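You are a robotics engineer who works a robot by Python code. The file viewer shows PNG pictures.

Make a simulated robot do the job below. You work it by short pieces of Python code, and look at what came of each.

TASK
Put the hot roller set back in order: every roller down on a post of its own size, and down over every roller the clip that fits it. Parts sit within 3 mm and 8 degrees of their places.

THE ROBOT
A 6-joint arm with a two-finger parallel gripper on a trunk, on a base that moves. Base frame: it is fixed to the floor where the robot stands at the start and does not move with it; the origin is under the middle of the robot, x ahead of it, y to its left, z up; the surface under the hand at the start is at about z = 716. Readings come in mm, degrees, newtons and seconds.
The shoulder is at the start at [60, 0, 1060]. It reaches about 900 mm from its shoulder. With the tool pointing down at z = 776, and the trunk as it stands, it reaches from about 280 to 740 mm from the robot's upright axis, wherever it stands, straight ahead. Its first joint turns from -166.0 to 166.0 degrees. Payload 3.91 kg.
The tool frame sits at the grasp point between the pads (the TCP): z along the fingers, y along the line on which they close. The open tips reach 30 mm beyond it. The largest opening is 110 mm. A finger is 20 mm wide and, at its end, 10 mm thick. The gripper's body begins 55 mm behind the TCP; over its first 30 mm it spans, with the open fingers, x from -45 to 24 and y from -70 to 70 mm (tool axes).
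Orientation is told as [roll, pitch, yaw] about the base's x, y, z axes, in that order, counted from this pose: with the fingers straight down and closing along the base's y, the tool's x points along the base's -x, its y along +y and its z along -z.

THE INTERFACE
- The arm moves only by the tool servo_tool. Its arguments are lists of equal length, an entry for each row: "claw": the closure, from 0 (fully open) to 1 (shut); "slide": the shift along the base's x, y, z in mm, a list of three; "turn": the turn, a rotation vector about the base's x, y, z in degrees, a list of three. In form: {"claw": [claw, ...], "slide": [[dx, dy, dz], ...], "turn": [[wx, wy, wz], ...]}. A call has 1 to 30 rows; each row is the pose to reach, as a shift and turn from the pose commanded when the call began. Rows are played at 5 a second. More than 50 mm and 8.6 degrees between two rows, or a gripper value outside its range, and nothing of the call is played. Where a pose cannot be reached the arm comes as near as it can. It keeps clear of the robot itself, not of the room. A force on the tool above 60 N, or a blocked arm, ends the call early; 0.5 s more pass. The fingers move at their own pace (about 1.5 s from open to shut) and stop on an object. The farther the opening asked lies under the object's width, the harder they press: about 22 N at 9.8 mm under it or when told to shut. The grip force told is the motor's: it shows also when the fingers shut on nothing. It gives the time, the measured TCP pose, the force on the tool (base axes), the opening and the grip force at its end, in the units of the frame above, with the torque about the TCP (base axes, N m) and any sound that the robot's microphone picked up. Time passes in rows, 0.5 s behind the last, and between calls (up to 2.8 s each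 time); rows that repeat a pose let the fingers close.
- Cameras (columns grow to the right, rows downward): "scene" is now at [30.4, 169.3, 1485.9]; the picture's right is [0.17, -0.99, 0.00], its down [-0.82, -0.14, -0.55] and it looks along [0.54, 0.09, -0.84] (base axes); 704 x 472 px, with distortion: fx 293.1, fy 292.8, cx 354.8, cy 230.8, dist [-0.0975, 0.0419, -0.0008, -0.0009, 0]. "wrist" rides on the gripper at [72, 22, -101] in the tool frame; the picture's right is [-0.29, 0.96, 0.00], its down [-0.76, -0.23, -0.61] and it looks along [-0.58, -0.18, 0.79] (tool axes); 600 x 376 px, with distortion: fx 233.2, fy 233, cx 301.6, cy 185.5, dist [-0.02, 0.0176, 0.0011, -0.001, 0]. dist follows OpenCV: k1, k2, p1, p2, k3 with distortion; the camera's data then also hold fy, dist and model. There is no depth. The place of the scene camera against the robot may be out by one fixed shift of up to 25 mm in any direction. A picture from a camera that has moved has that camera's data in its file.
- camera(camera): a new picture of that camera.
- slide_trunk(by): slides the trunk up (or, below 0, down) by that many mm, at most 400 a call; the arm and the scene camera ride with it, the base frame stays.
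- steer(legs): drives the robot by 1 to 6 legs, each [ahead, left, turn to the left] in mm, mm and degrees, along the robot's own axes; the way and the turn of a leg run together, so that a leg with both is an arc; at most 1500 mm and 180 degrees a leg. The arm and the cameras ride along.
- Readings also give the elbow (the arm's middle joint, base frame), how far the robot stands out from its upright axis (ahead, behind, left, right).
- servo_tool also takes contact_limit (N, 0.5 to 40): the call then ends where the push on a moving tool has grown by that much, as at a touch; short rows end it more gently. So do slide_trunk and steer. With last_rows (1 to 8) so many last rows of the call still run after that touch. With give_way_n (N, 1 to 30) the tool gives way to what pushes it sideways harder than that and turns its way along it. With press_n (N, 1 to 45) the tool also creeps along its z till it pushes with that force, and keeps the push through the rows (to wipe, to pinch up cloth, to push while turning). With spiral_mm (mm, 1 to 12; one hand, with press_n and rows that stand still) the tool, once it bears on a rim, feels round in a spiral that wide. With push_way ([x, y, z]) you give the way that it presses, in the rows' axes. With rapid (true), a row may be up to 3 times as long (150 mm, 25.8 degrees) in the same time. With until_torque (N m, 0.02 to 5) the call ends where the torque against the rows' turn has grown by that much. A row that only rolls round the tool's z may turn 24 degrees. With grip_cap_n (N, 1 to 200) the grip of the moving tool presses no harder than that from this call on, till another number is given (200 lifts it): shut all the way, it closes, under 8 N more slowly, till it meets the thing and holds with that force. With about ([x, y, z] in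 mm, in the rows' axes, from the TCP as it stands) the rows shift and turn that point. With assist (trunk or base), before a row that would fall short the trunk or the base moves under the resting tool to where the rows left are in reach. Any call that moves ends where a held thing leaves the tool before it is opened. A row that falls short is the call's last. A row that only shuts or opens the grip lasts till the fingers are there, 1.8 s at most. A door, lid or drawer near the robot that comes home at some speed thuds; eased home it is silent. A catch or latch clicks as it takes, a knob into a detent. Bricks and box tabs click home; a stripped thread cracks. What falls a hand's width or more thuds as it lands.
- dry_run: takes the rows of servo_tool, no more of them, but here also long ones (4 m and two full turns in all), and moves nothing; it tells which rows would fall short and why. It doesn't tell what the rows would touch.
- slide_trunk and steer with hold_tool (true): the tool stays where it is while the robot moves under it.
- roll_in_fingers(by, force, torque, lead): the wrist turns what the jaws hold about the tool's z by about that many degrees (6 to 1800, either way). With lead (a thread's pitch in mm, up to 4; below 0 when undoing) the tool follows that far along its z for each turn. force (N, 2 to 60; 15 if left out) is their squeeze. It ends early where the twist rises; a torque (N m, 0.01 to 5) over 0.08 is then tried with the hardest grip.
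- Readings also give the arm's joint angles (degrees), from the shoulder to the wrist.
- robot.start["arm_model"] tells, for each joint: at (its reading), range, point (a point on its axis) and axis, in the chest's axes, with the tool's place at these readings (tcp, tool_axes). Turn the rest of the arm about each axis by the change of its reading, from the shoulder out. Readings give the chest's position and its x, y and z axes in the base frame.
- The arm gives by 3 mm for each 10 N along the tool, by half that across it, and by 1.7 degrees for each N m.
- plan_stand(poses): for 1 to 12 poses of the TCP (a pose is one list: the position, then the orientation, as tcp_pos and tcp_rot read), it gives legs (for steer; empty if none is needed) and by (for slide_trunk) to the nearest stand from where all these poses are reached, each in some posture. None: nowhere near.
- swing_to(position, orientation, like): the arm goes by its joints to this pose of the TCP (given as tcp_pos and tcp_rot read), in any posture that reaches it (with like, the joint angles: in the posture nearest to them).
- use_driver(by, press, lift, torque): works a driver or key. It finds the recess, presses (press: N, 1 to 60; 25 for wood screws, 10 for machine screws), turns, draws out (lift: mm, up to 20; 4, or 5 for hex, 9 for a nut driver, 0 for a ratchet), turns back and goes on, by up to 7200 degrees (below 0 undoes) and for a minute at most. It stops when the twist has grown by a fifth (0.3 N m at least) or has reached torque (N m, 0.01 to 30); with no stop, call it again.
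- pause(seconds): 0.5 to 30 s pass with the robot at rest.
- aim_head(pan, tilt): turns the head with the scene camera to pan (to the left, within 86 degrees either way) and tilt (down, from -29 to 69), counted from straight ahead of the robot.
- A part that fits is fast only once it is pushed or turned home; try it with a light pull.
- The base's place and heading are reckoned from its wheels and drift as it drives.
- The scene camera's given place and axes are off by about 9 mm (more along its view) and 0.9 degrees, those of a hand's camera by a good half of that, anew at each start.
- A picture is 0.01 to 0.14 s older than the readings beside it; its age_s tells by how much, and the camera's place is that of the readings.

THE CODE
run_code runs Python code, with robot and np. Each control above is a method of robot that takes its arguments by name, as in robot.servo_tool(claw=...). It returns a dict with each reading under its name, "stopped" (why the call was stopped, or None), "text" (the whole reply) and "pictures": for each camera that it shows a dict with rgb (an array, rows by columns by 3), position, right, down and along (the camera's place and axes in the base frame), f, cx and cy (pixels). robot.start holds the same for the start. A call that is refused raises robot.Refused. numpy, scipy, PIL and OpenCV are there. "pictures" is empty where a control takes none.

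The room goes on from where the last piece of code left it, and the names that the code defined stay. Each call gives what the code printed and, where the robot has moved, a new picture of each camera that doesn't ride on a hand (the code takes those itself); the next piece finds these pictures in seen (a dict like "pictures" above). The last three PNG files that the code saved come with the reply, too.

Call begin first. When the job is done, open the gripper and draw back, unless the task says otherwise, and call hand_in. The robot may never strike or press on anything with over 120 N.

Request:
begin()

```text
The code runs in /workdir/runs/start0.
time_s: 0.0
tcp_pos: [466.3, 39.9, 1048.5]
tcp_rot: [0.1, 0.1, 0.0]
force: [0.1, -0.5, -0.1]
torque: [0.0, 0.01, 0.0]
finger_gap: 110.0
finger_force: 0.0
joint angles: [-5.4, 21.9, 0.0, 90.4, 0.0, 67.7, 5.4]
elbow: [166.1, 13.0, 1407.4]
trunk travel left (down, up): [-500.0, 90.0]
robot x, y, heading: [-0.9, -1.4, -0.1]
stands out: [512.0, 296.0, 296.0, 296.0]
chest position: [1.6, 1.1, 1059.5]
chest axes: [[1.0, 0.0, -0.0006], [0.0, 1.0, -0.0005], [0.0006, 0.0005, 1.0]]
head pan, tilt: [9.9, 56.8]
at 0 s; pictures: scene
```

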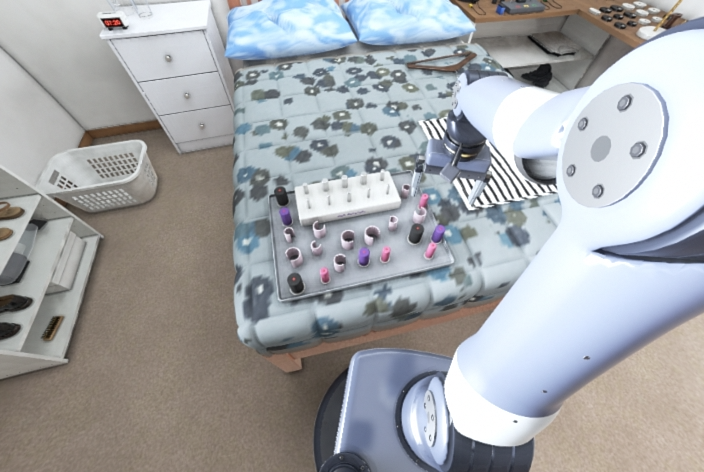

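```python
from PIL import Image
import cv2, json
print({k:v for k,v in robot.start.items() if k not in('pictures','text')})
r=robot.camera(camera='wrist')
p=r['pictures']['wrist']
print({k:v for k,v in p.items() if k!='rgb'})
Image.fromarray(p['rgb']).resize((1200,752),Image.LANCZOS).save('w.png')
r=robot.camera(camera='scene')
p=r['pictures']['scene']
print({k:v for k,v in p.items() if k!='rgb'})
Image.fromarray(p['rgb'][150:320,250:480]).resize((1380,1020),Image.LANCZOS).save('s.png')
```

```text
{'stopped': None, 'time_s': 0.0, 'tcp_pos': [466.3, 39.9, 1048.5], 'tcp_rot': [0.1, 0.1, 0.0], 'force': [0.1, -0.5, -0.1], 'torque': [0.0, 0.01, 0.0], 'finger_gap': 110.0, 'finger_force': 0.0, 'joint angles': [-5.4, 21.9, 0.0, 90.4, 0.0, 67.7, 5.4], 'elbow': [166.1, 13.0, 1407.4], 'trunk travel left (down, up)': [-500.0, 90.0], 'robot x, y, heading': [-0.9, -1.4, -0.1], 'stands out': [512.0, 296.0, 296.0, 296.0], 'chest position': [1.6, 1.1, 1059.5], 'chest axes': [[1.0, 0.0, -0.0006], [0.0, 1.0, -0.0005], [0.0006, 0.0005, 1.0]], 'head pan, tilt': [9.9, 56.8], 'arm_model': {'at': [-5.37, 21.95, 0.0, 90.35, -0.01, 67.7, 5.37], 'range': [[-164.0, 164.0], [-84.0, 118.0], [0.0, 0.0], [2.0, 152.0], [-164.0, 164.0], [-115.0, 115.0], [-172.0, 172.0]], 'point': [[59.5, -0.5, -165.4], [59.4, -0.6, 0.2], [100.0, 3.2, 101.5], [166.9, 9.4, 349.1], [254.7, 17.7, 280.6], [465.2, 37.5, 194.0], [465.3, 37.5, 124.0]], 'axis': [[0.0006, 0.0005, -1.0], [-0.0936, 0.9956, 0.0005], [0.0, 0.0, 0.0], [-0.0936, 0.9956, 0.0005], [0.9214, 0.0868, -0.3789], [-0.0936, 0.9956, 0.0004], [0.0006, 0.0005, -1.0]], 'slides': [False, False, False, False, False, False, False], 'tcp': [465.3, 37.6, -11.0], 'tool_axes': [[-1.0, 0.0, -0.0006], [0.0, 1.0, 0.0005], [0.0006, 0.0005, -1.0]]}}
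{'position': array([ 394.6,   59.8, 1150.8]), 'right': array([0.2909, 0.9568, 0.    ]), 'down': array([ 0.7601, -0.2312,  0.6074]), 'along': array([ 0.5811, -0.1767, -0.7944]), 'f': 233.2, 'cx': 301.6, 'cy': 185.5, 'fy': 233.0, 'dist': array([-0.02  ,  0.0176,  0.0011, -0.001 ,  0.    ]), 'model': 'radial', 'age_s': 0.112}
{'position': array([  30.4,  169.3, 1485.9]), 'right': array([ 1.722e-01, -9.851e-01,  4.000e-04]), 'down': array([-0.8245, -0.1443, -0.5472]), 'along': array([ 0.5391,  0.0939, -0.837 ]), 'f': 293.1, 'cx': 354.8, 'cy': 230.8, 'fy': 292.8, 'dist': array([-0.0975,  0.0419, -0.0008, -0.0009,  0.    ]), 'model': 'radial', 'age_s': 0.116}
at 0 s; pictures: w.png, s.png
```

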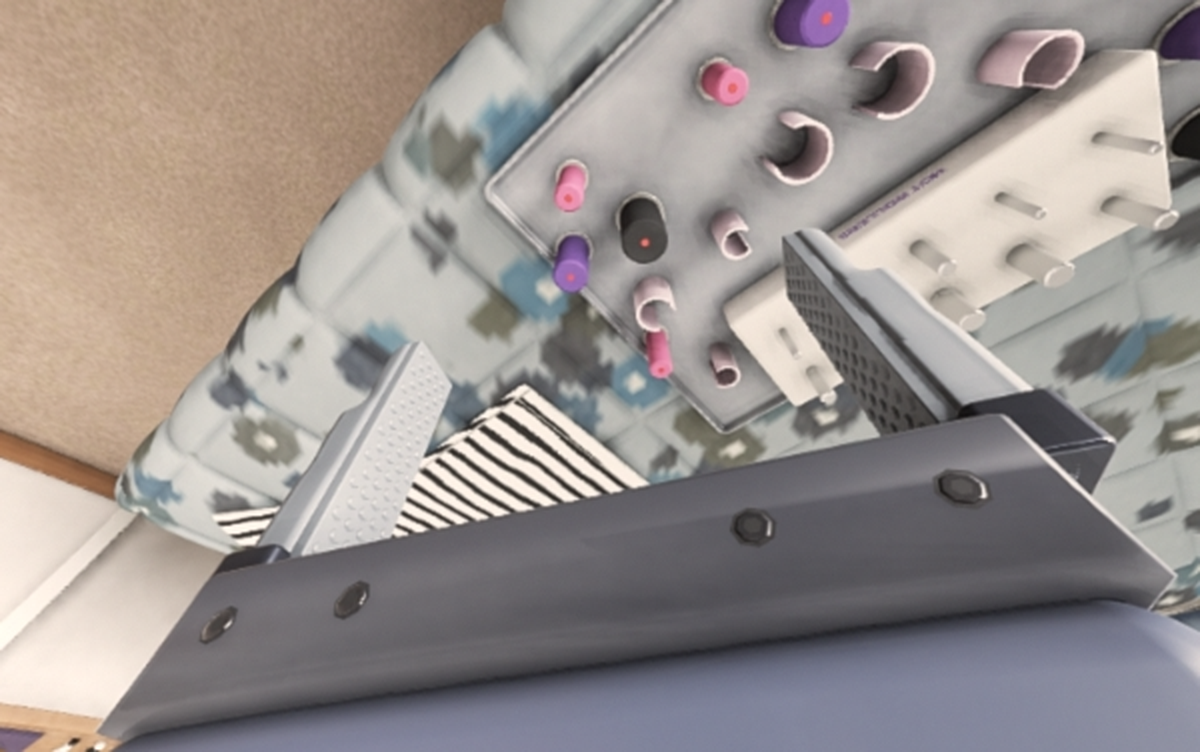

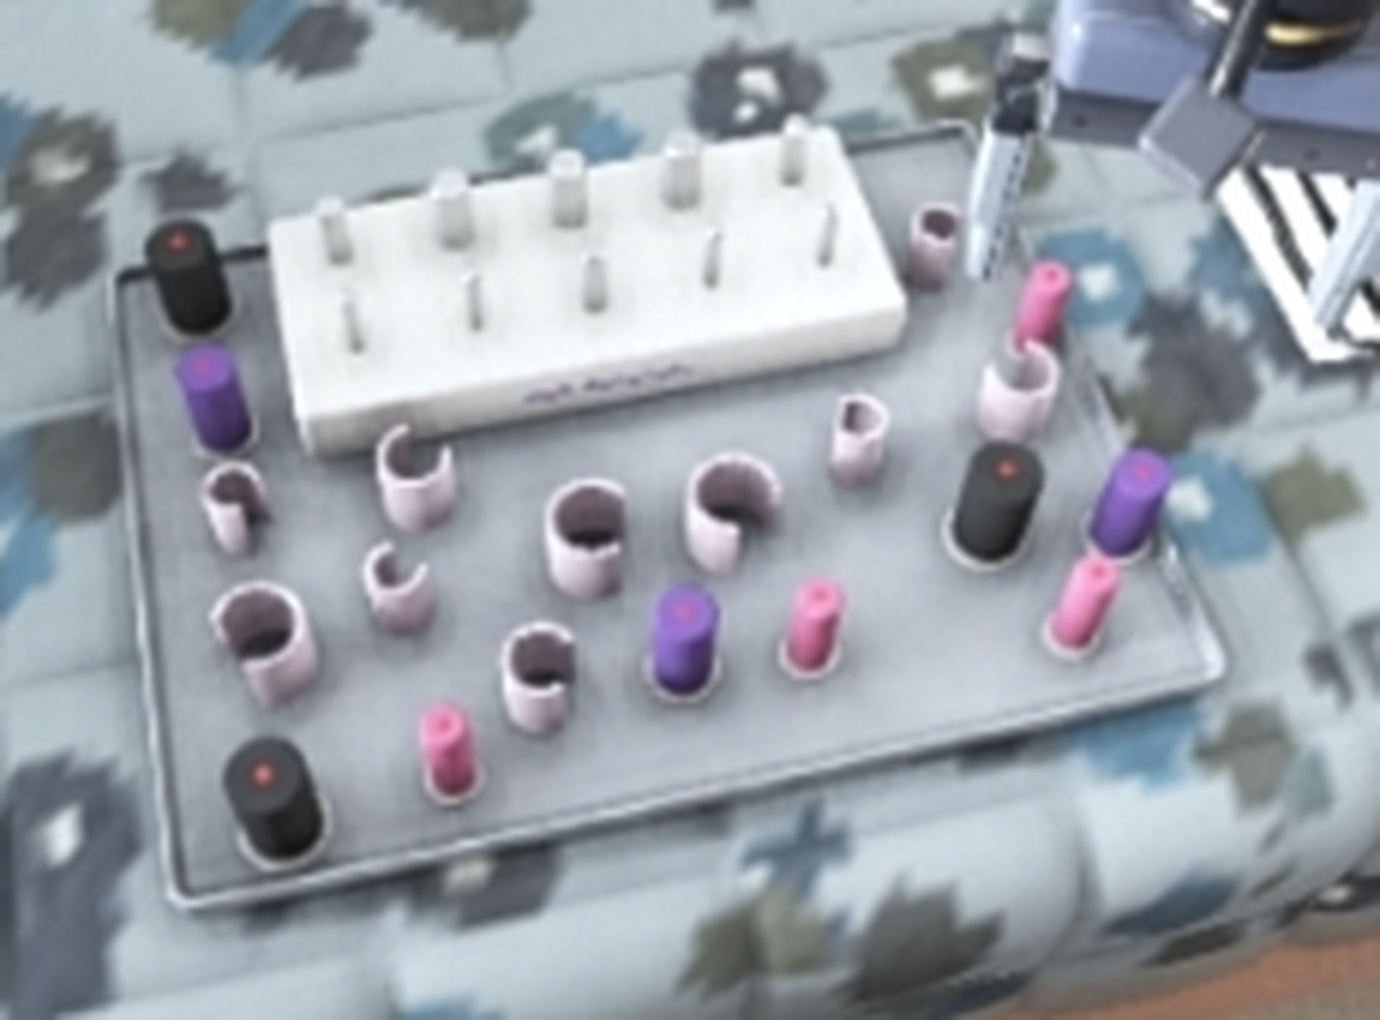

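```python
from scipy.spatial.transform import Rotation as Rot
from scipy.optimize import least_squares
import pickle, time
np.set_printoptions(precision=2,suppress=True,linewidth=160)
R0=np.diag([-1.,1,-1])
def Rof(rpy): return Rot.from_euler('xyz',rpy,degrees=True).as_matrix()@R0
def rpyof(R): return Rot.from_matrix(R@R0.T).as_euler('xyz',degrees=True)
def Kof(p): return np.array([[p['f'],0,p['cx']],[0,p['fy'],p['cy']],[0,0,1.]])
def camR(p): return np.array([p['right'],p['down'],p['along']]).T
def rays(p,uv):
    uv=np.array(uv,float).reshape(-1,1,2)
    n=cv2.undistortPointsIter(uv,Kof(p),np.array(p['dist']),None,None,(3,50,1e-9)).reshape(-1,2)
    d=np.c_[n,np.ones(len(n))]@camR(p).T
    return d/np.linalg.norm(d,axis=1)[:,None]
def onz(p,uv,z):
    d=rays(p,uv); t=(z-p['position'][2])/d[:,2]
    return p['position']+d*t[:,None]
def proj(p,X):
    X=np.array(X,float).reshape(-1,3)
    c=(X-p['position'])@camR(p)
    x=c[:,0]/c[:,2];y=c[:,1]/c[:,2];k1,k2,p1,p2,k3=p['dist'];r2=x*x+y*y
    s=1+k1*r2+k2*r2*r2+k3*r2**3
    return np.c_[p['f']*(x*s+2*p1*x*y+p2*(r2+2*x*x))+p['cx'],p['fy']*(y*s+p1*(r2+2*y*y)+2*p2*x*y)+p['cy']]
S0=p
def sc(u,v): return [250+(u+.5)/6-.5,150+(v+.5)/6-.5]
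for n,uv in dict(trayNL=(178,905),trayNR=(1222,675),trayFL=(115,270),trayFR=(970,125),baseNL=(312,455),baseNR=(903,345),K1=(283,835),K2=(990,535),K3=(197,310),P1=(452,780),P2=(812,655),P3=(1073,635)).items():
    print(n,onz(S0,sc(*uv),718))
print(r.keys())
print(r['text'])
```

```text
trayNL [[264.87 419.73 718.  ]]
trayNR [[466.05 -50.87 718.  ]]
trayFL [[620.59 572.4  718.  ]]
trayFR [[820.15  97.76 718.  ]]
baseNL [[515.96 425.48 718.  ]]
baseNR [[643.53 123.69 718.  ]]
K1 [[306.56 381.61 718.  ]]
K2 [[527.88  68.41 718.  ]]
K3 [[600.26 516.4  718.  ]]
P1 [[347.6  310.34 718.  ]]
P2 [[443.09 150.84 718.  ]]
P3 [[476.22  23.56 718.  ]]
dict_keys(['stopped', 'text', 'taken', 'pictures'])
taken
at 0 s; pictures: none, as the robot has not moved
```

```python
LAST={'r':robot.start}
CMD={'p':np.array(robot.start['tcp_pos']),'R':Rof([0,0,0]),'c':0.0}
def brief(r):
    return f"t={r['time_s']} pos={r['tcp_pos']} rot={r['tcp_rot']} F={r['force']} T={r['torque']} gap={r['finger_gap']} ff={r['finger_force']} stop={r['stopped']}"
def rows_to(pos,R,claw,step=40,astep=8,hold=0,nmin=1):
    d=np.array(pos,float)-CMD['p']; w=Rot.from_matrix(R@CMD['R'].T).as_rotvec(degrees=True)
    n=max(nmin,int(np.ceil(np.linalg.norm(d)/step)),int(np.ceil(np.linalg.norm(w)/astep)))
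    fr=[(i+1)/n for i in range(n)]+[1]*hold
    return dict(claw=[float(claw)]*len(fr),slide=[(d*f).tolist() for f in fr],turn=[(w*f).tolist() for f in fr])
def sync():
    r=LAST['r']; CMD['p']=np.array(r['tcp_pos']); CMD['R']=Rof(r['tcp_rot'])
def go(pos=None,rpy=None,claw=None,step=40,astep=8,hold=0,nmin=1,R=None,v=False,**kw):
    pos=CMD['p'].copy() if pos is None else np.array(pos,float)
    if R is None: R=CMD['R'] if rpy is None else Rof(rpy)
    claw=CMD['c'] if claw is None else claw
    rows=rows_to(pos,R,claw,step,astep,hold,nmin)
    if len(rows['claw'])>30:
        w=Rot.from_matrix(R@CMD['R'].T).as_rotvec()
        r=go((pos+CMD['p'])/2,None,claw,step,astep,0,1,Rot.from_rotvec(w/2).as_matrix()@CMD['R'],v,**kw)
        if r['stopped']: return r
        return go(pos,None,claw,step,astep,hold,1,R,v,**kw)
    r=robot.servo_tool(**rows,**kw); LAST['r']=r
    CMD['p']=pos;CMD['R']=R;CMD['c']=claw
    if r['stopped'] or 'press_n' in kw or 'give_way_n' in kw:
        sync()
    if v or r['stopped']: print(brief(r))
    return r
SHOTS=[]
def shot(tag=''):
    p=dict(robot.camera(camera='wrist')['pictures']['wrist'])
    r=LAST['r']; p['tcp']=np.array(r['tcp_pos']);p['rot']=np.array(r['tcp_rot']);p['cmd']=(CMD['p'].copy(),CMD['R'].copy());p['tag']=tag;p['gap']=r['finger_gap'];p['q']=r['joint angles']
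    p['chest']=(r['chest position'],r['chest axes'])
    SHOTS.append(p);return p
def show(p,name,s=2):
    Image.fromarray(p['rgb']).resize((int(p['rgb'].shape[1]*s),int(p['rgb'].shape[0]*s)),Image.LANCZOS).save(name)
def rel(p):
    R=Rof(p['rot']); return R.T@(p['position']-p['tcp']), Rot.from_matrix(R.T@camR(p)).as_rotvec(degrees=True)
for i,(pos,rpy) in enumerate([([520,200,1000],[0,0,0]),([560,330,960],[0,10,23]),([630,200,960],[0,10,23])]):
    print(robot.dry_run(**rows_to(pos,Rof(rpy),0))['text'])
    r=go(pos,rpy,v=True,hold=1); p=shot(); show(p,f'w{i}.png'); print(rel(p), CMD['R']@[72,22,-101]+CMD['p']-p['position'])
print(r['text'])
```

```text
every row is in reach
t=2.2 pos=[519.8, 196.6, 999.8] rot=[0.0, 0.2, 0.0] F=[-0.5, 0.1, -0.1] T=[0.0, 0.03, 0.01] gap=110.0 ff=0.1 stop=None
(array([  72.25,   22.  , -101.55]), array([-25.75, -34.96, 102.44])) [ 0.1  3.4 -0.6]
every row is in reach
t=3.6 pos=[559.7, 327.9, 960.8] rot=[0.0, 9.9, 23.2] F=[-0.5, 0.6, -0.3] T=[-0.04, -0.02, 0.01] gap=110.0 ff=0.0 stop=None
(array([  71.25,   21.76, -101.16]), array([-25.79, -34.59, 102.65])) [-0.32  2.3  -0.73]
every row is in reach
t=4.9 pos=[629.9, 195.7, 960.1] rot=[-0.1, 10.0, 23.0] F=[-0.7, 0.3, -0.1] T=[0.04, 0.01, 0.01] gap=110.0 ff=0.0 stop=None
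(array([  71.39,   21.15, -102.29]), array([-25.75, -34.68, 102.56])) [-0.92  4.6  -1.23]
time_s: 4.9
tcp_pos: [629.9, 195.7, 960.1]
tcp_rot: [-0.1, 10.0, 23.0]
force: [-0.7, 0.3, -0.1]
torque: [0.04, 0.01, 0.01]
finger_gap: 110.0
finger_force: 0.0
joint angles: [-19.2, 63.3, 0.0, 36.6, -0.7, 90.1, -3.8]
elbow: [355.7, 102.4, 1251.3]
joints allow a turn about the tool's z of: [170.0, -160.0]
trunk travel left (down, up): [-500.0, 90.0]
robot x, y, heading: [-0.9, -1.4, -0.1]
stands out: [718.0, 296.0, 296.0, 296.0]
chest position: [0.8, 1.4, 1059.7]
chest axes: [[1.0, 0.0001, -0.0012], [-0.0001, 1.0, -0.001], [0.0012, 0.001, 1.0]]
head pan, tilt: [9.9, 56.8]
at 5 s; pictures: scene, w0.png, w1.png, w2.png
```

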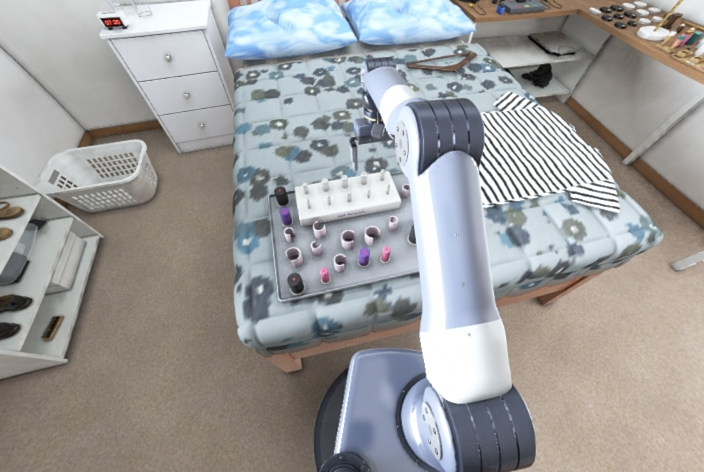

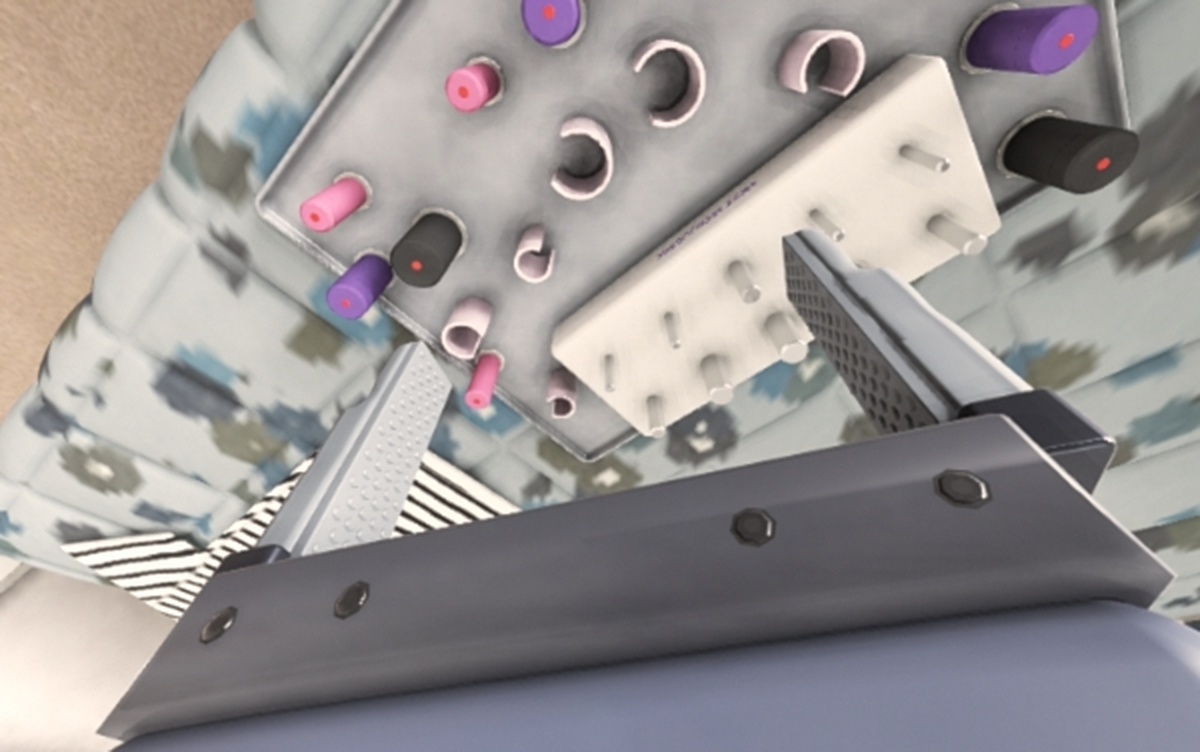

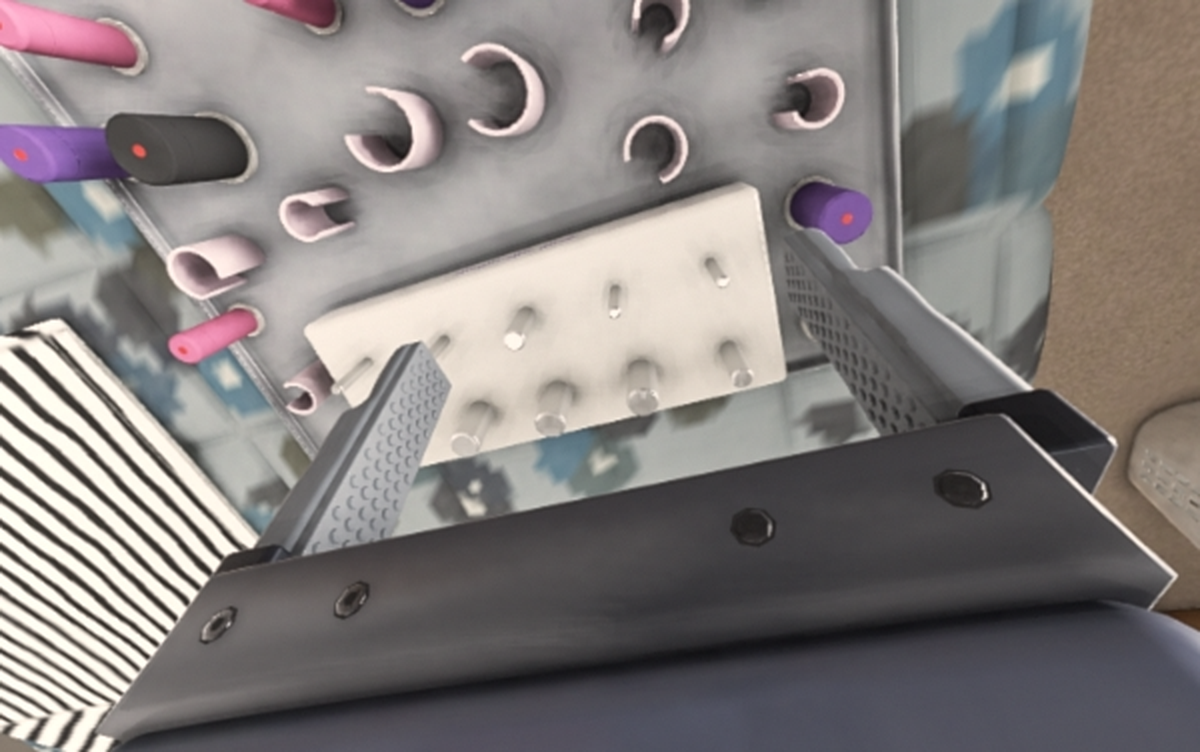

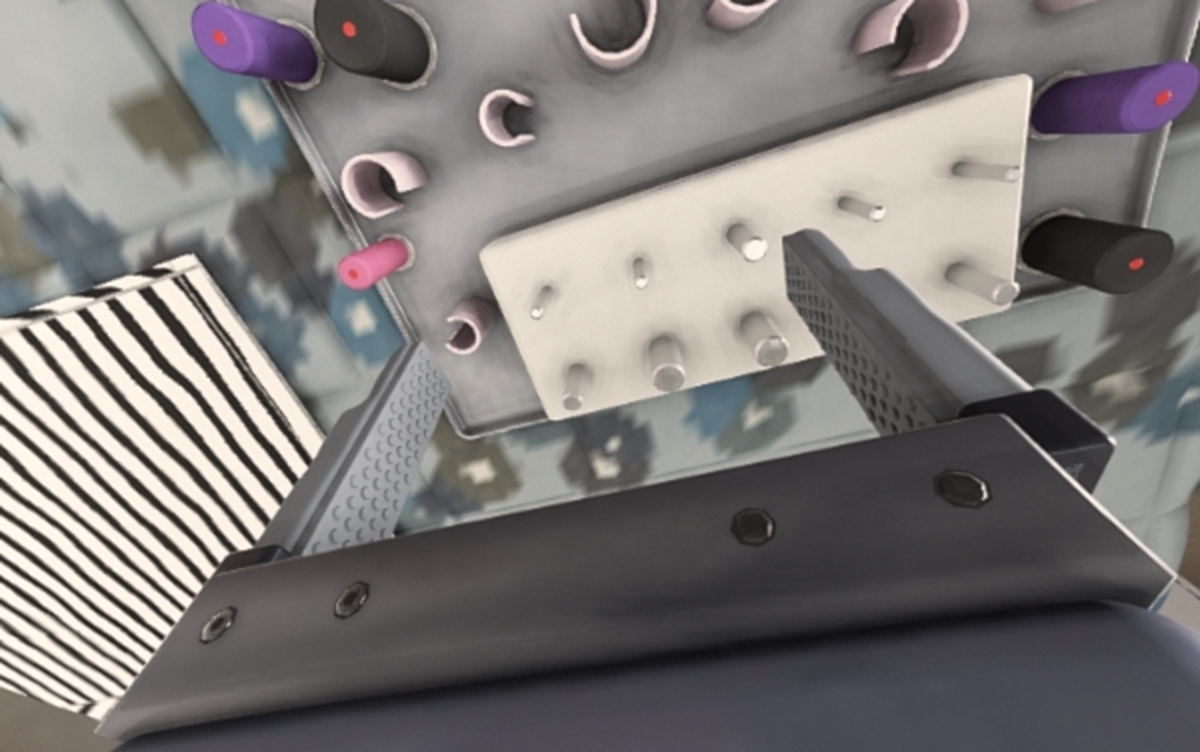

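```python
def tri(obs):
    A=np.zeros((3,3));b=np.zeros(3)
    for p,uv in obs:
        d=rays(p,uv)[0];M=np.eye(3)-np.outer(d,d);A+=M;b+=M@p['position']
    X=np.linalg.solve(A,b); return X,[float(np.linalg.norm(proj(p,X)[0]-uv).round(2)) for p,uv in obs]
h=lambda u,v:np.array([(u+.5)/2-.5,(v+.5)/2-.5])
a,b,c=SHOTS[:3]
nv=np.array([np.cos(np.radians(23)),np.sin(np.radians(23))]);lv=np.array([-nv[1],nv[0]])
for n,o in dict(K2=[(a,h(417,265)),(b,h(139,151)),(c,h(349,29))],V=[(a,h(1067,41)),(b,h(847,218)),(c,h(1163,97))],postBL=[(a,h(975,243)),(b,h(741,378)),(c,h(1005,292))],postBR=[(a,h(657,430)),(c,h(573,402))],postFL=[(a,h(942,165)),(b,h(722,281)),(c,h(1012,173))],baseNR=[(a,h(553,335)),(b,h(305,330)),(c,h(481,252))],trayFR=[(a,h(590,460)),(c,h(464,437))]).items():
    X,e=tri(o);print(n,X,e,np.hypot(*X[:2]),X[:2]@nv,X[:2]@lv)
s=seen['scene']
for uv,z in [((287,372),0),((301,368),0),((545,304),0),((316,420),100),((316,420),200),((316,420),300),((400,322),600),((400,322),500),((400,330),400),((390,351),800),((390,351),700)]:
    X=onz(s,uv,z)[0];print(uv,z,X,X[:2]@nv,np.hypot(*X[:2]))
Image.fromarray(s['rgb'][270:472,220:560]).resize((1360,808),Image.LANCZOS).save('s.png')
```

```text
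K2 [546.33  45.45 785.65] [0.24, 2.22, 2.25] 548.2192840631212 520.6585109436509 -171.63652991313202
V [533.28 459.7  783.83] [0.32, 1.46, 1.55] 704.0687405623336 670.5061643546119 214.7889079992185
postBL [632.09 417.03 808.85] [1.41, 2.18, 0.81] 757.2669998135599 744.7896239678565 136.90042014708743
postBR [743.34 178.27 802.28] [0.21, 0.27] 764.4206656053806 753.9065991731208 -126.34790749273425
postFL [573.17 390.86 807.  ] [0.55, 1.75, 1.39] 693.7588979171469 680.3309270679662 135.8353345564256
baseNR [660.12 104.   753.25] [5.06, 4.88, 1.54] 668.2625638122548 648.2797821826086 -162.1979599322925
trayFR [841.6   79.34 728.76] [0.82, 1.1] 845.3332230028583 805.6981876692183 -255.8098674776585
(287, 372) 0 [150.84 512.51   0.  ] 339.1011881442679 534.2449421532297
(301, 368) 0 [180.36 452.25   0.  ] 342.7283101585925 486.8888677595001
(545, 304) 0 [ 698.42 -757.66    0.  ] 346.85166118427287 1030.455797632081
(316, 420) 100 [-13.58 321.1  100.  ] 112.96745619761191 321.38770622379934
(316, 420) 200 [-10.34 310.2  200.  ] 111.68795248557741 310.3695432483015
(316, 420) 300 [ -7.1  299.29 300.  ] 110.40844877354293 299.3780132508359
(400, 322) 600 [299.19  76.96 600.  ] 305.47352286860985 308.92602154540657
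(400, 322) 500 [329.43  66.46 500.  ] 329.20770994383804 336.0648226476862
(400, 330) 400 [330.09  53.05 400.  ] 324.5800198604034 334.3277797548699
(390, 351) 800 [169.51 113.61 800.  ] 200.42821425568303 204.06342160056468
(390, 351) 700 [189.67 105.39 700.  ] 215.7668145034878 216.9789161743001
at 5 s; pictures: s.png
```

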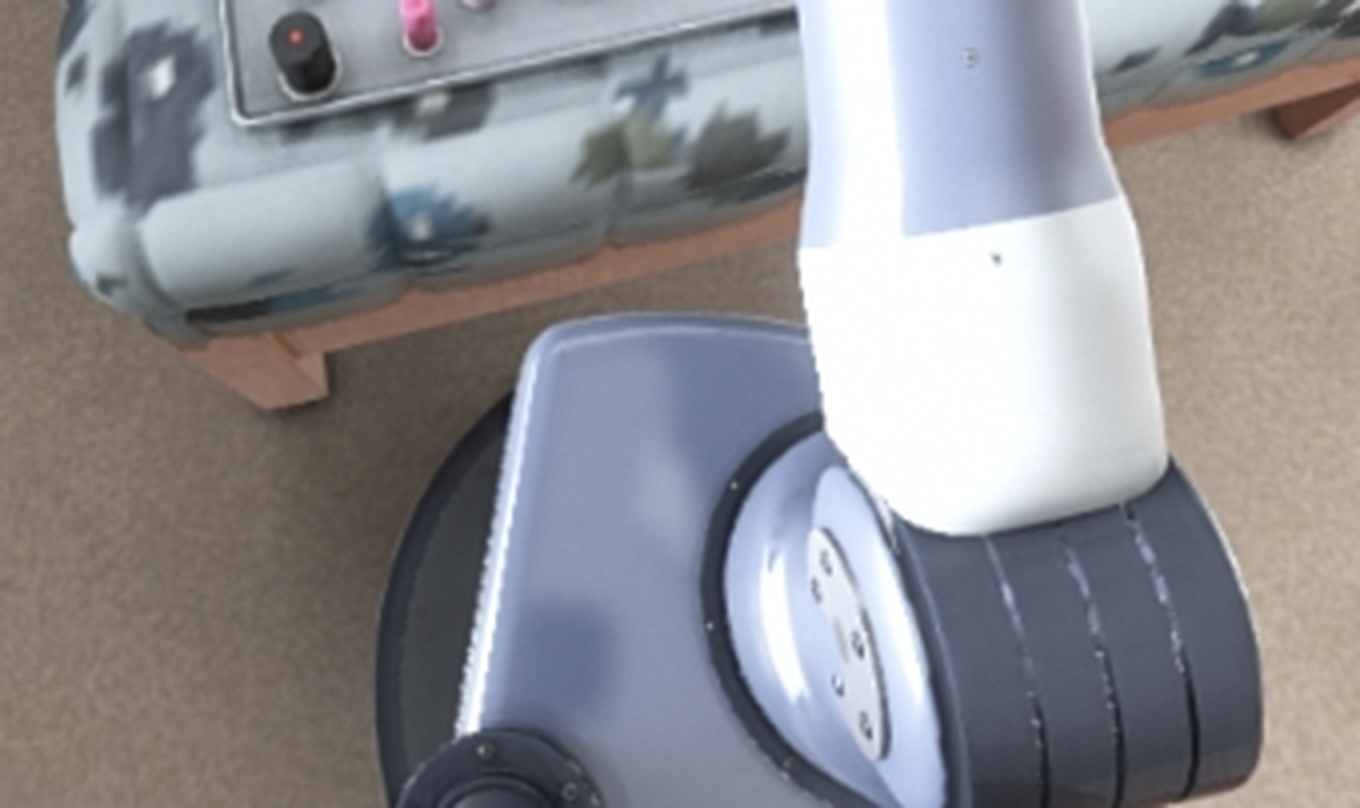

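```python
def W(n,l,z): return np.r_[n*nv+l*lv,z]
def NL(X): X=np.asarray(X); return np.array([X[0]*nv[0]+X[1]*nv[1],X[0]*lv[0]+X[1]*lv[1],*X[2:]])
def reach(pos,R):
    d=np.array(pos,float)-CMD['p']; w=Rot.from_matrix(R@CMD['R'].T).as_rotvec(degrees=True)
    t=robot.dry_run(claw=[CMD['c']],slide=[d.tolist()],turn=[w.tolist()])['text']
    return t.startswith('every row'),t
poses=[(W(660,120,900),[0,5,23]),(W(660,0,900),[0,5,23]),(W(660,-130,900),[0,5,23]),
(W(560,-160,920),[0,20,23]),(W(560,0,920),[0,20,23]),(W(560,170,920),[0,20,23]),
(W(460,170,920),[0,20,23]),(W(460,0,920),[0,20,23]),(W(460,-150,920),[0,20,23]),
(W(480,-60,950),[0,0,-20]),(W(520,-100,950),[0,15,-65]),(W(560,-30,930),[0,25,-65]),(W(640,60,900),[0,0,-65]),(W(600,-100,900),[15,10,-100]),
(W(620,100,920),[-15,10,-30]),(W(480,100,960),[15,0,23]),(W(520,100,950),[0,15,70]),(W(540,170,930),[0,25,110]),(W(560,0,930),[0,20,110]),(W(670,0,900),[10,10,110]),(W(650,-100,900),[15,10,150]),(W(600,50,940),[0,-15,160]),(W(600,0,960),[-15,0,80]),(W(690,0,900),[0,-15,23])]
n0=len(SHOTS)
for pos,rpy in poses:
    ok,t=reach(pos,Rof(rpy))
    if not ok: print('skip',NL(pos),rpy,t[:150]); continue
    r=go(pos,rpy,hold=1)
    if r['stopped']: break
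    p=shot('survey')
    print(len(SHOTS)-1,np.array(r['tcp_pos'])-pos,np.array(r['tcp_rot'])-rpy,rel(p)[0],r['joint angles'])
def sheet(ps,name,cols=4,s=1):
    ims=[cv2.resize(p['rgb'] if isinstance(p,dict) else p,None,fx=s,fy=s,interpolation=cv2.INTER_AREA if s<1 else cv2.INTER_CUBIC) for p in ps]
    while len(ims)%cols: ims.append(np.zeros_like(ims[0]))
    Image.fromarray(np.vstack([np.hstack(ims[i:i+cols]) for i in range(0,len(ims),cols)])).save(name)
sheet(SHOTS[n0:n0+12],'a.png',3);sheet(SHOTS[n0+12:],'b.png',3)
```

```text
3 [ 0.45 -2.24 -0.6 ] [-0.2  0.  -0.1] [  72.41   23.33 -101.76] [-35.8, 66.8, 0.0, 40.0, 1.0, 78.0, 12.7]
4 [ 0.47 -1.98  0.  ] [-0.2 -0.1  0. ] [  70.24   22.71 -102.25] [-25.0, 64.2, 0.0, 45.3, 0.1, 75.4, 2.0]
5 [-0.83 -2.22 -0.8 ] [-0.2 -0.1  0. ] [  72.48   21.36 -102.66] [-13.1, 65.6, 0.0, 42.5, -0.9, 76.7, -9.6]
6 [-0.7  -1.23 -0.8 ] [-0.1  0.1 -0.1] [  73.28   21.6  -102.6 ] [-9.5, 58.3, 0.0, 55.6, -4.7, 85.6, -12.3]
7 [ 0.52 -2.91 -1.4 ] [-0.3  0.3  0. ] [  74.46   22.65 -102.97] [-25.1, 56.1, 0.0, 60.1, 0.5, 84.0, 2.0]
8 [-0.16 -1.1   1.6 ] [-0.3  0.3  0. ] [  72.91   21.24 -101.73] [-41.5, 60.7, 0.0, 50.5, 6.1, 88.1, 17.3]
9 [ 0.89 -1.32  0.9 ] [-0.2  0.2 -0.1] [  72.76   21.37 -102.45] [-44.9, 47.7, 0.0, 76.3, 7.5, 75.0, 18.8]
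10 [-3.33 -1.34  1.  ] [-0.1  0.2 -0.1] [  71.87   21.24 -102.1 ] [-25.7, 43.1, 0.0, 85.3, 0.9, 71.8, 2.3]
11 [-1.34 -3.86 -0.3 ] [-0.3  0.3 -0.1] [  72.24   21.59 -102.19] [-7.7, 45.3, 0.0, 81.3, -5.6, 73.0, -12.7]
12 [-0.69 -2.92 -0.6 ] [0.2 0.  0.2] [  71.23   22.54 -102.22] [-17.7, 33.0, 0.0, 93.9, 0.2, 53.0, 37.5]
13 [-1.24 -2.23  0.9 ] [-0.2  0.  -0.2] [  71.96   22.43 -102.03] [-7.2, 40.9, 0.0, 81.6, 15.9, 63.2, 64.5]
14 [-1.6  -2.29  0.3 ] [-0.1  0.2 -0.2] [  72.29   22.09 -101.52] [-12.3, 47.8, 0.0, 75.6, 27.2, 65.1, 63.9]
15 [-1.88 -0.6   0.7 ] [ 0.  -0.2 -0.1] [  71.4    21.18 -101.25] [-31.1, 58.6, 0.0, 56.3, -0.1, 65.0, 96.3]
16 [-1.38 -1.29 -0.4 ] [0.  0.  0.3] [  70.31   21.15 -102.5 ] [-13.6, 46.6, 0.0, 82.9, 5.5, 32.9, 110.6]
17 [-1.74 -0.8   0.6 ] [ 0.1 -0.2  0.1] [  72.11   20.32 -102.99] [-34.5, 66.2, 0.0, 39.0, 2.1, 92.4, 62.8]
18 [ 0.23 -1.8   0.  ] [ 0.  -0.3  0. ] [  72.47   21.75 -102.03] [-32.1, 33.1, 0.0, 93.0, 18.9, 52.7, -2.4]
19 [ 0.21 -1.53  0.7 ] [ 0.  -0.1  0. ] [  71.83   23.36 -101.13] [-40.7, 46.1, 0.0, 72.0, -7.5, 75.0, -26.6]
20 [-1.85 -1.38 -0.9 ] [0.3 0.2 0. ] [  72.61   20.93 -103.65] [-52.7, 54.0, 0.0, 63.4, -21.3, 77.9, -50.0]
21 [ 1.22 -2.41 -2.  ] [0.1 0.  0. ] [  72.45   21.74 -102.78] [-33.0, 47.6, 0.0, 75.1, -21.8, 63.8, -66.2]
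22 [ 1.36 -4.29  0.2 ] [0.1 0.  0. ] [  71.15   20.97 -101.1 ] [-27.5, 70.8, 0.0, 32.8, -8.4, 87.9, -80.4]
23 [ 0.5  -0.62  0.4 ] [ 0.1 -0.1  0. ] [  73.45   23.37 -102.07] [-21.2, 63.9, 0.0, 47.5, -17.6, 75.1, -122.0]
24 [-1.67  1.24  1.2 ] [-0.1  0.1  0. ] [  71.68   22.71 -102.41] [-26.7, 55.0, 0.0, 56.9, 11.1, 78.5, -136.6]
25 [ 1.   -3.04  0.3 ] [ 0.2 -0.2  0. ] [  72.28   22.23 -103.05] [-28.4, 42.2, 0.0, 77.0, -11.8, 49.5, -44.8]
26 [ 0.25 -1.3   1.1 ] [ 0.   0.2 -0.3] [  71.42   21.53 -102.65] [-25.1, 58.2, 0.0, 58.3, -0.7, 48.7, 2.8]
at 45 s; pictures: scene, a.png, b.png
```

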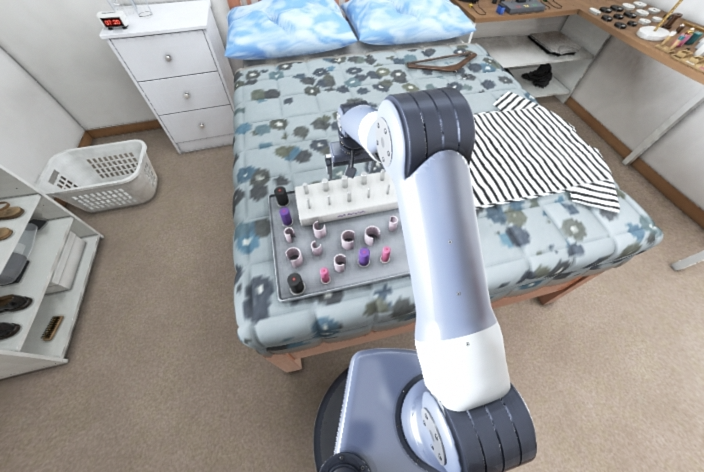

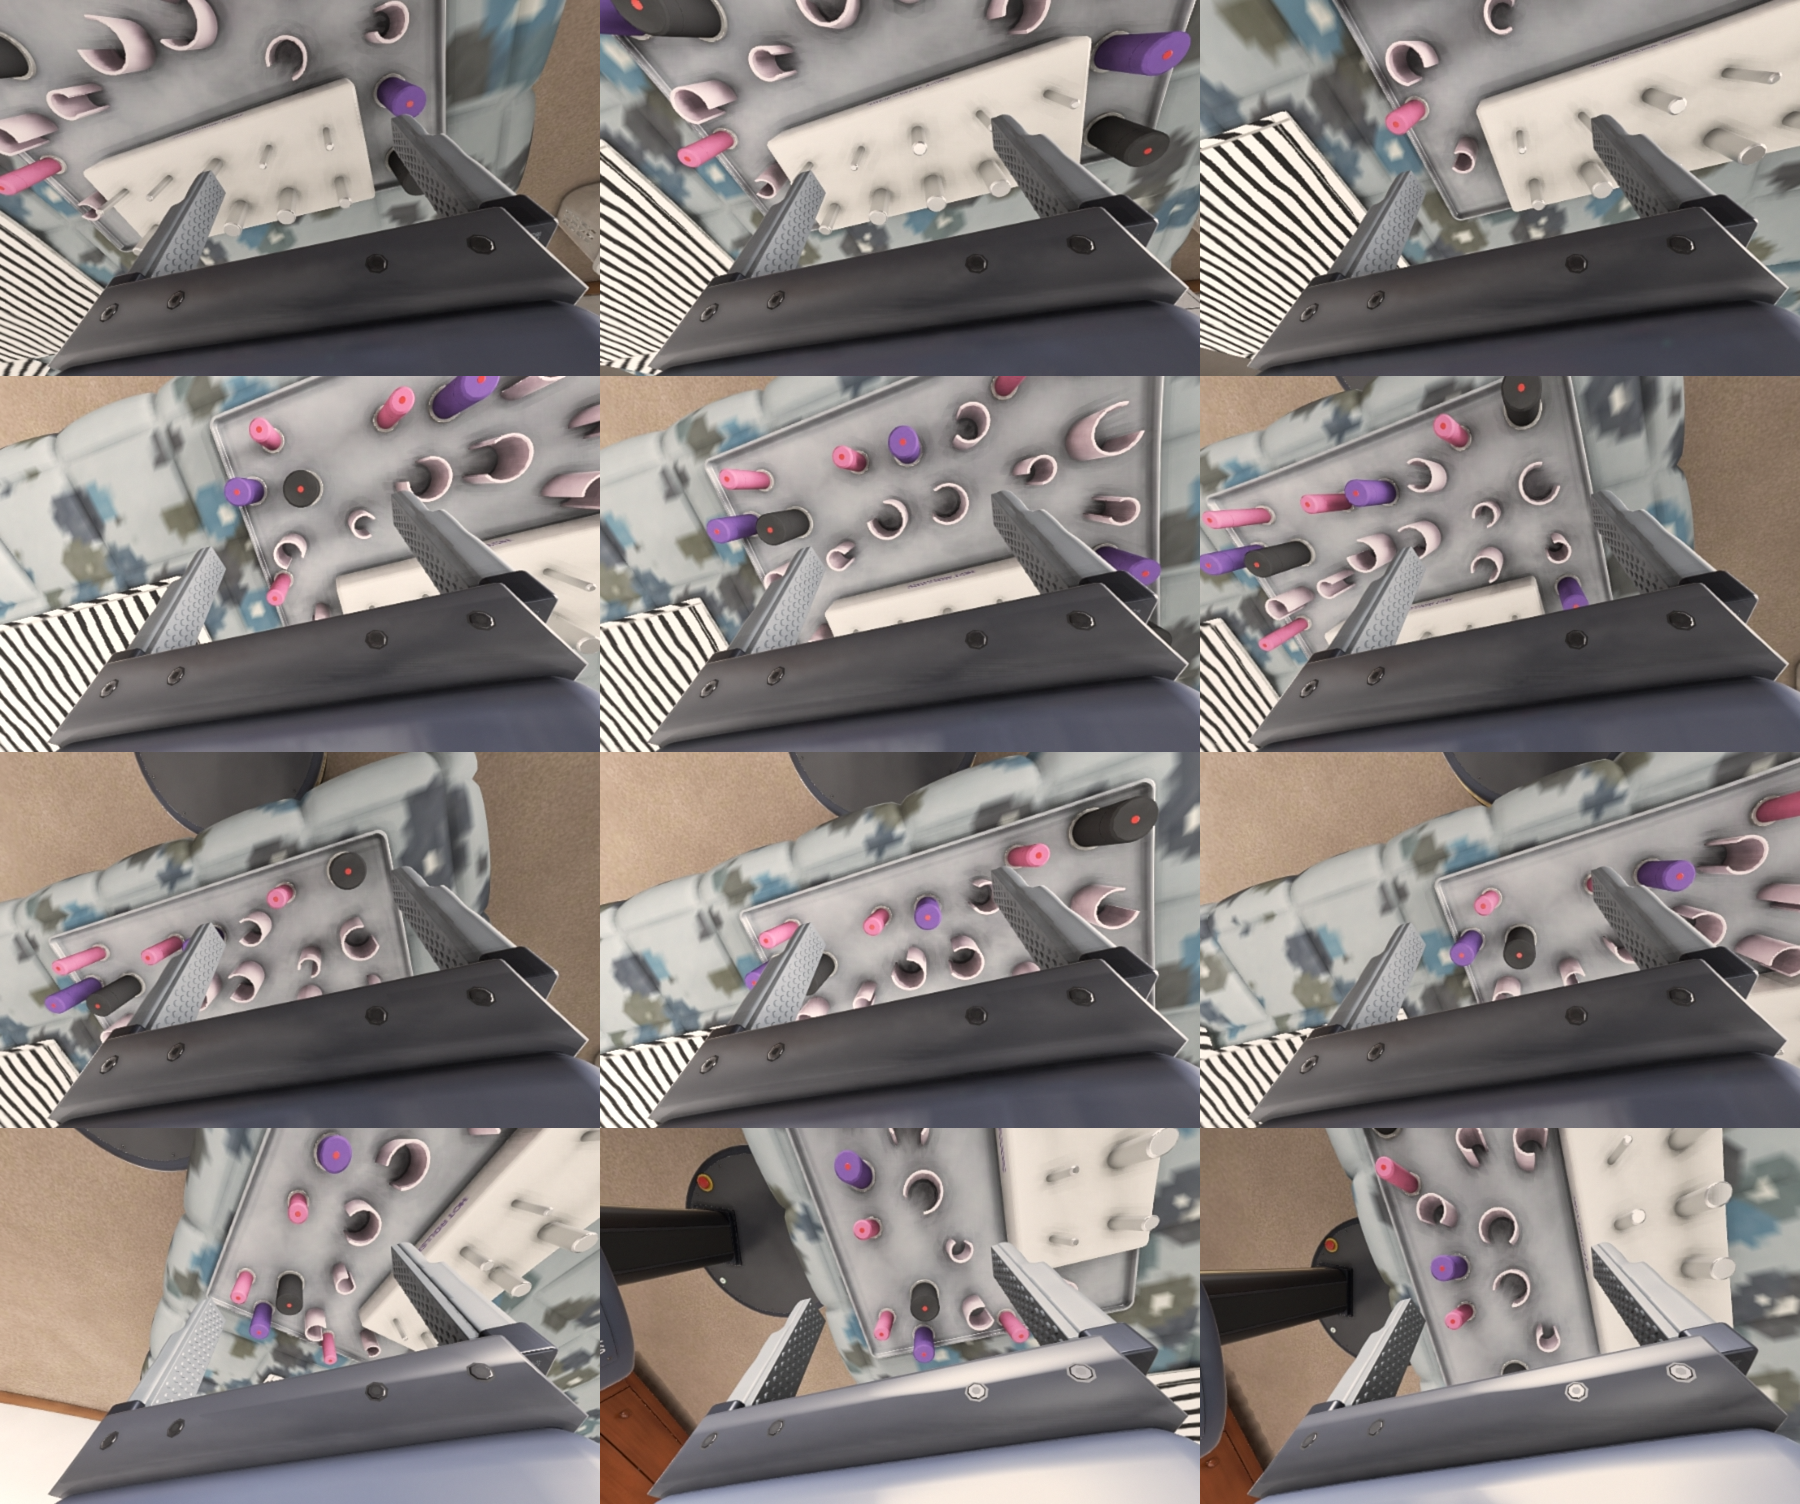

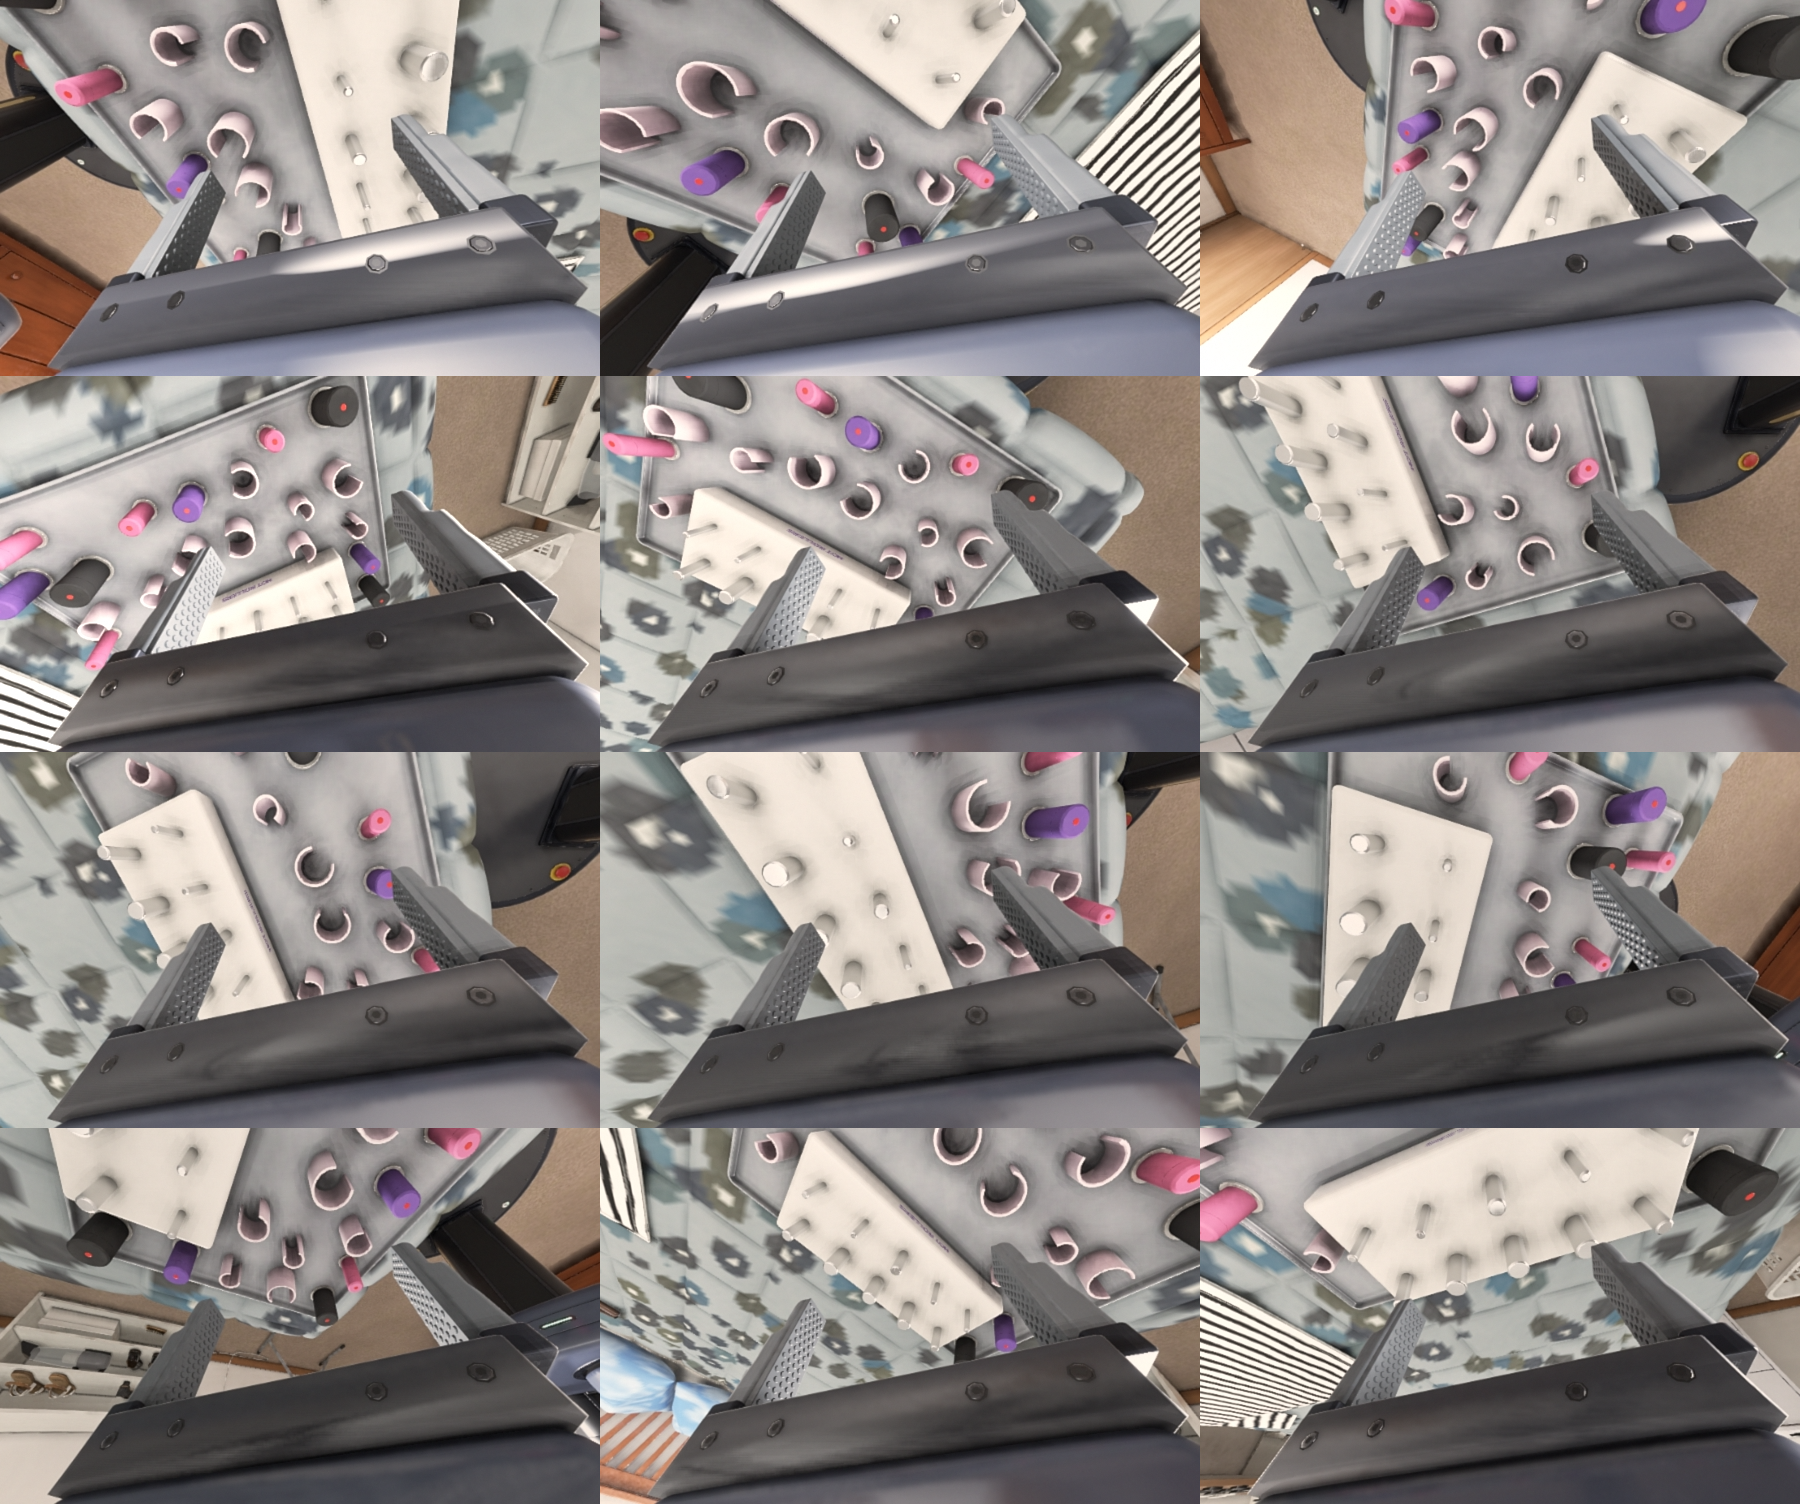

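```python
from scipy import ndimage as ndi
def reddots(p):
    im=p['rgb'].astype(float);R,G,B=im[...,0],im[...,1],im[...,2]
    s=(R-B)/(R+1)
    m=(R>130)&(R-G>70)&(B-G<22)&(G-B<22)&(G<130)
    lab,n=ndi.label(m);out=[]
    for i in range(1,n+1):
        ys,xs=np.nonzero(lab==i)
        if 4<=len(ys)<400 and xs.min()>2 and ys.min()>2 and xs.max()<597:
            rr=int(np.sqrt(len(ys)/np.pi)+3.5); cx,cy=int(round(xs.mean())),int(round(ys.mean()))
            if cx-rr<0 or cy-rr<0 or cx+rr>599 or cy+rr>375: continue
            P=im[cy-rr:cy+rr+1,cx-rr:cx+rr+1];yy,xx=np.mgrid[-rr:rr+1,-rr:rr+1]
            mm=(lab==i)[cy-rr:cy+rr+1,cx-rr:cx+rr+1]
            d1=ndi.binary_dilation(mm,iterations=2);ring=ndi.binary_dilation(mm,iterations=3)&~d1
            bg=np.median(P[ring],0);fg=np.median(P[mm],0);dv=fg-bg
            w=np.clip((P-bg)@dv/(dv@dv),0,1)*d1; w=np.clip(w-0.15,0,None)
            out.append((cx+(w*xx).sum()/w.sum(),cy+(w*yy).sum()/w.sum(),len(ys)))
    return np.array(out).reshape(-1,3)
allp=[]
for i,p in enumerate(SHOTS):
    p['dots']=reddots(p)
    if len(p['dots']):
        for X,d in zip(onz(p,p['dots'][:,:2],785),p['dots']): allp.append((i,*NL(X)[:2],*d))
allp=np.array(allp)
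from scipy.cluster.hierarchy import fclusterdata
cl=fclusterdata(allp[:,1:3],9,'distance')
for k in np.unique(cl):
    a=allp[cl==k]
    if len(a)>=3: print(k,len(a),a[:,1:3].mean(0),a[:,1:3].std(0))
```

```text
1 8 [672.29 215.5 ] [2.59 2.38]
2 6 [760.54 223.41] [3.32 4.35]
3 6 [439.4 210.9] [1.97 4.06]
4 30 [452.09 120.84] [10.37  8.36]
11 15 [476.97   7.06] [3.54 2.89]
15 22 [476.36 -58.24] [6.48 4.48]
21 12 [ 635.91 -237.9 ] [3.26 3.23]
27 3 [ 619.6  -181.51] [1.63 2.04]
31 7 [ 505.64 -236.82] [2.66 3.04]
32 10 [ 455.89 -193.98] [3.4  3.28]
34 14 [ 521.08 -170.85] [3.77 3.83]
at 45 s; pictures: none, as the robot has not moved
```

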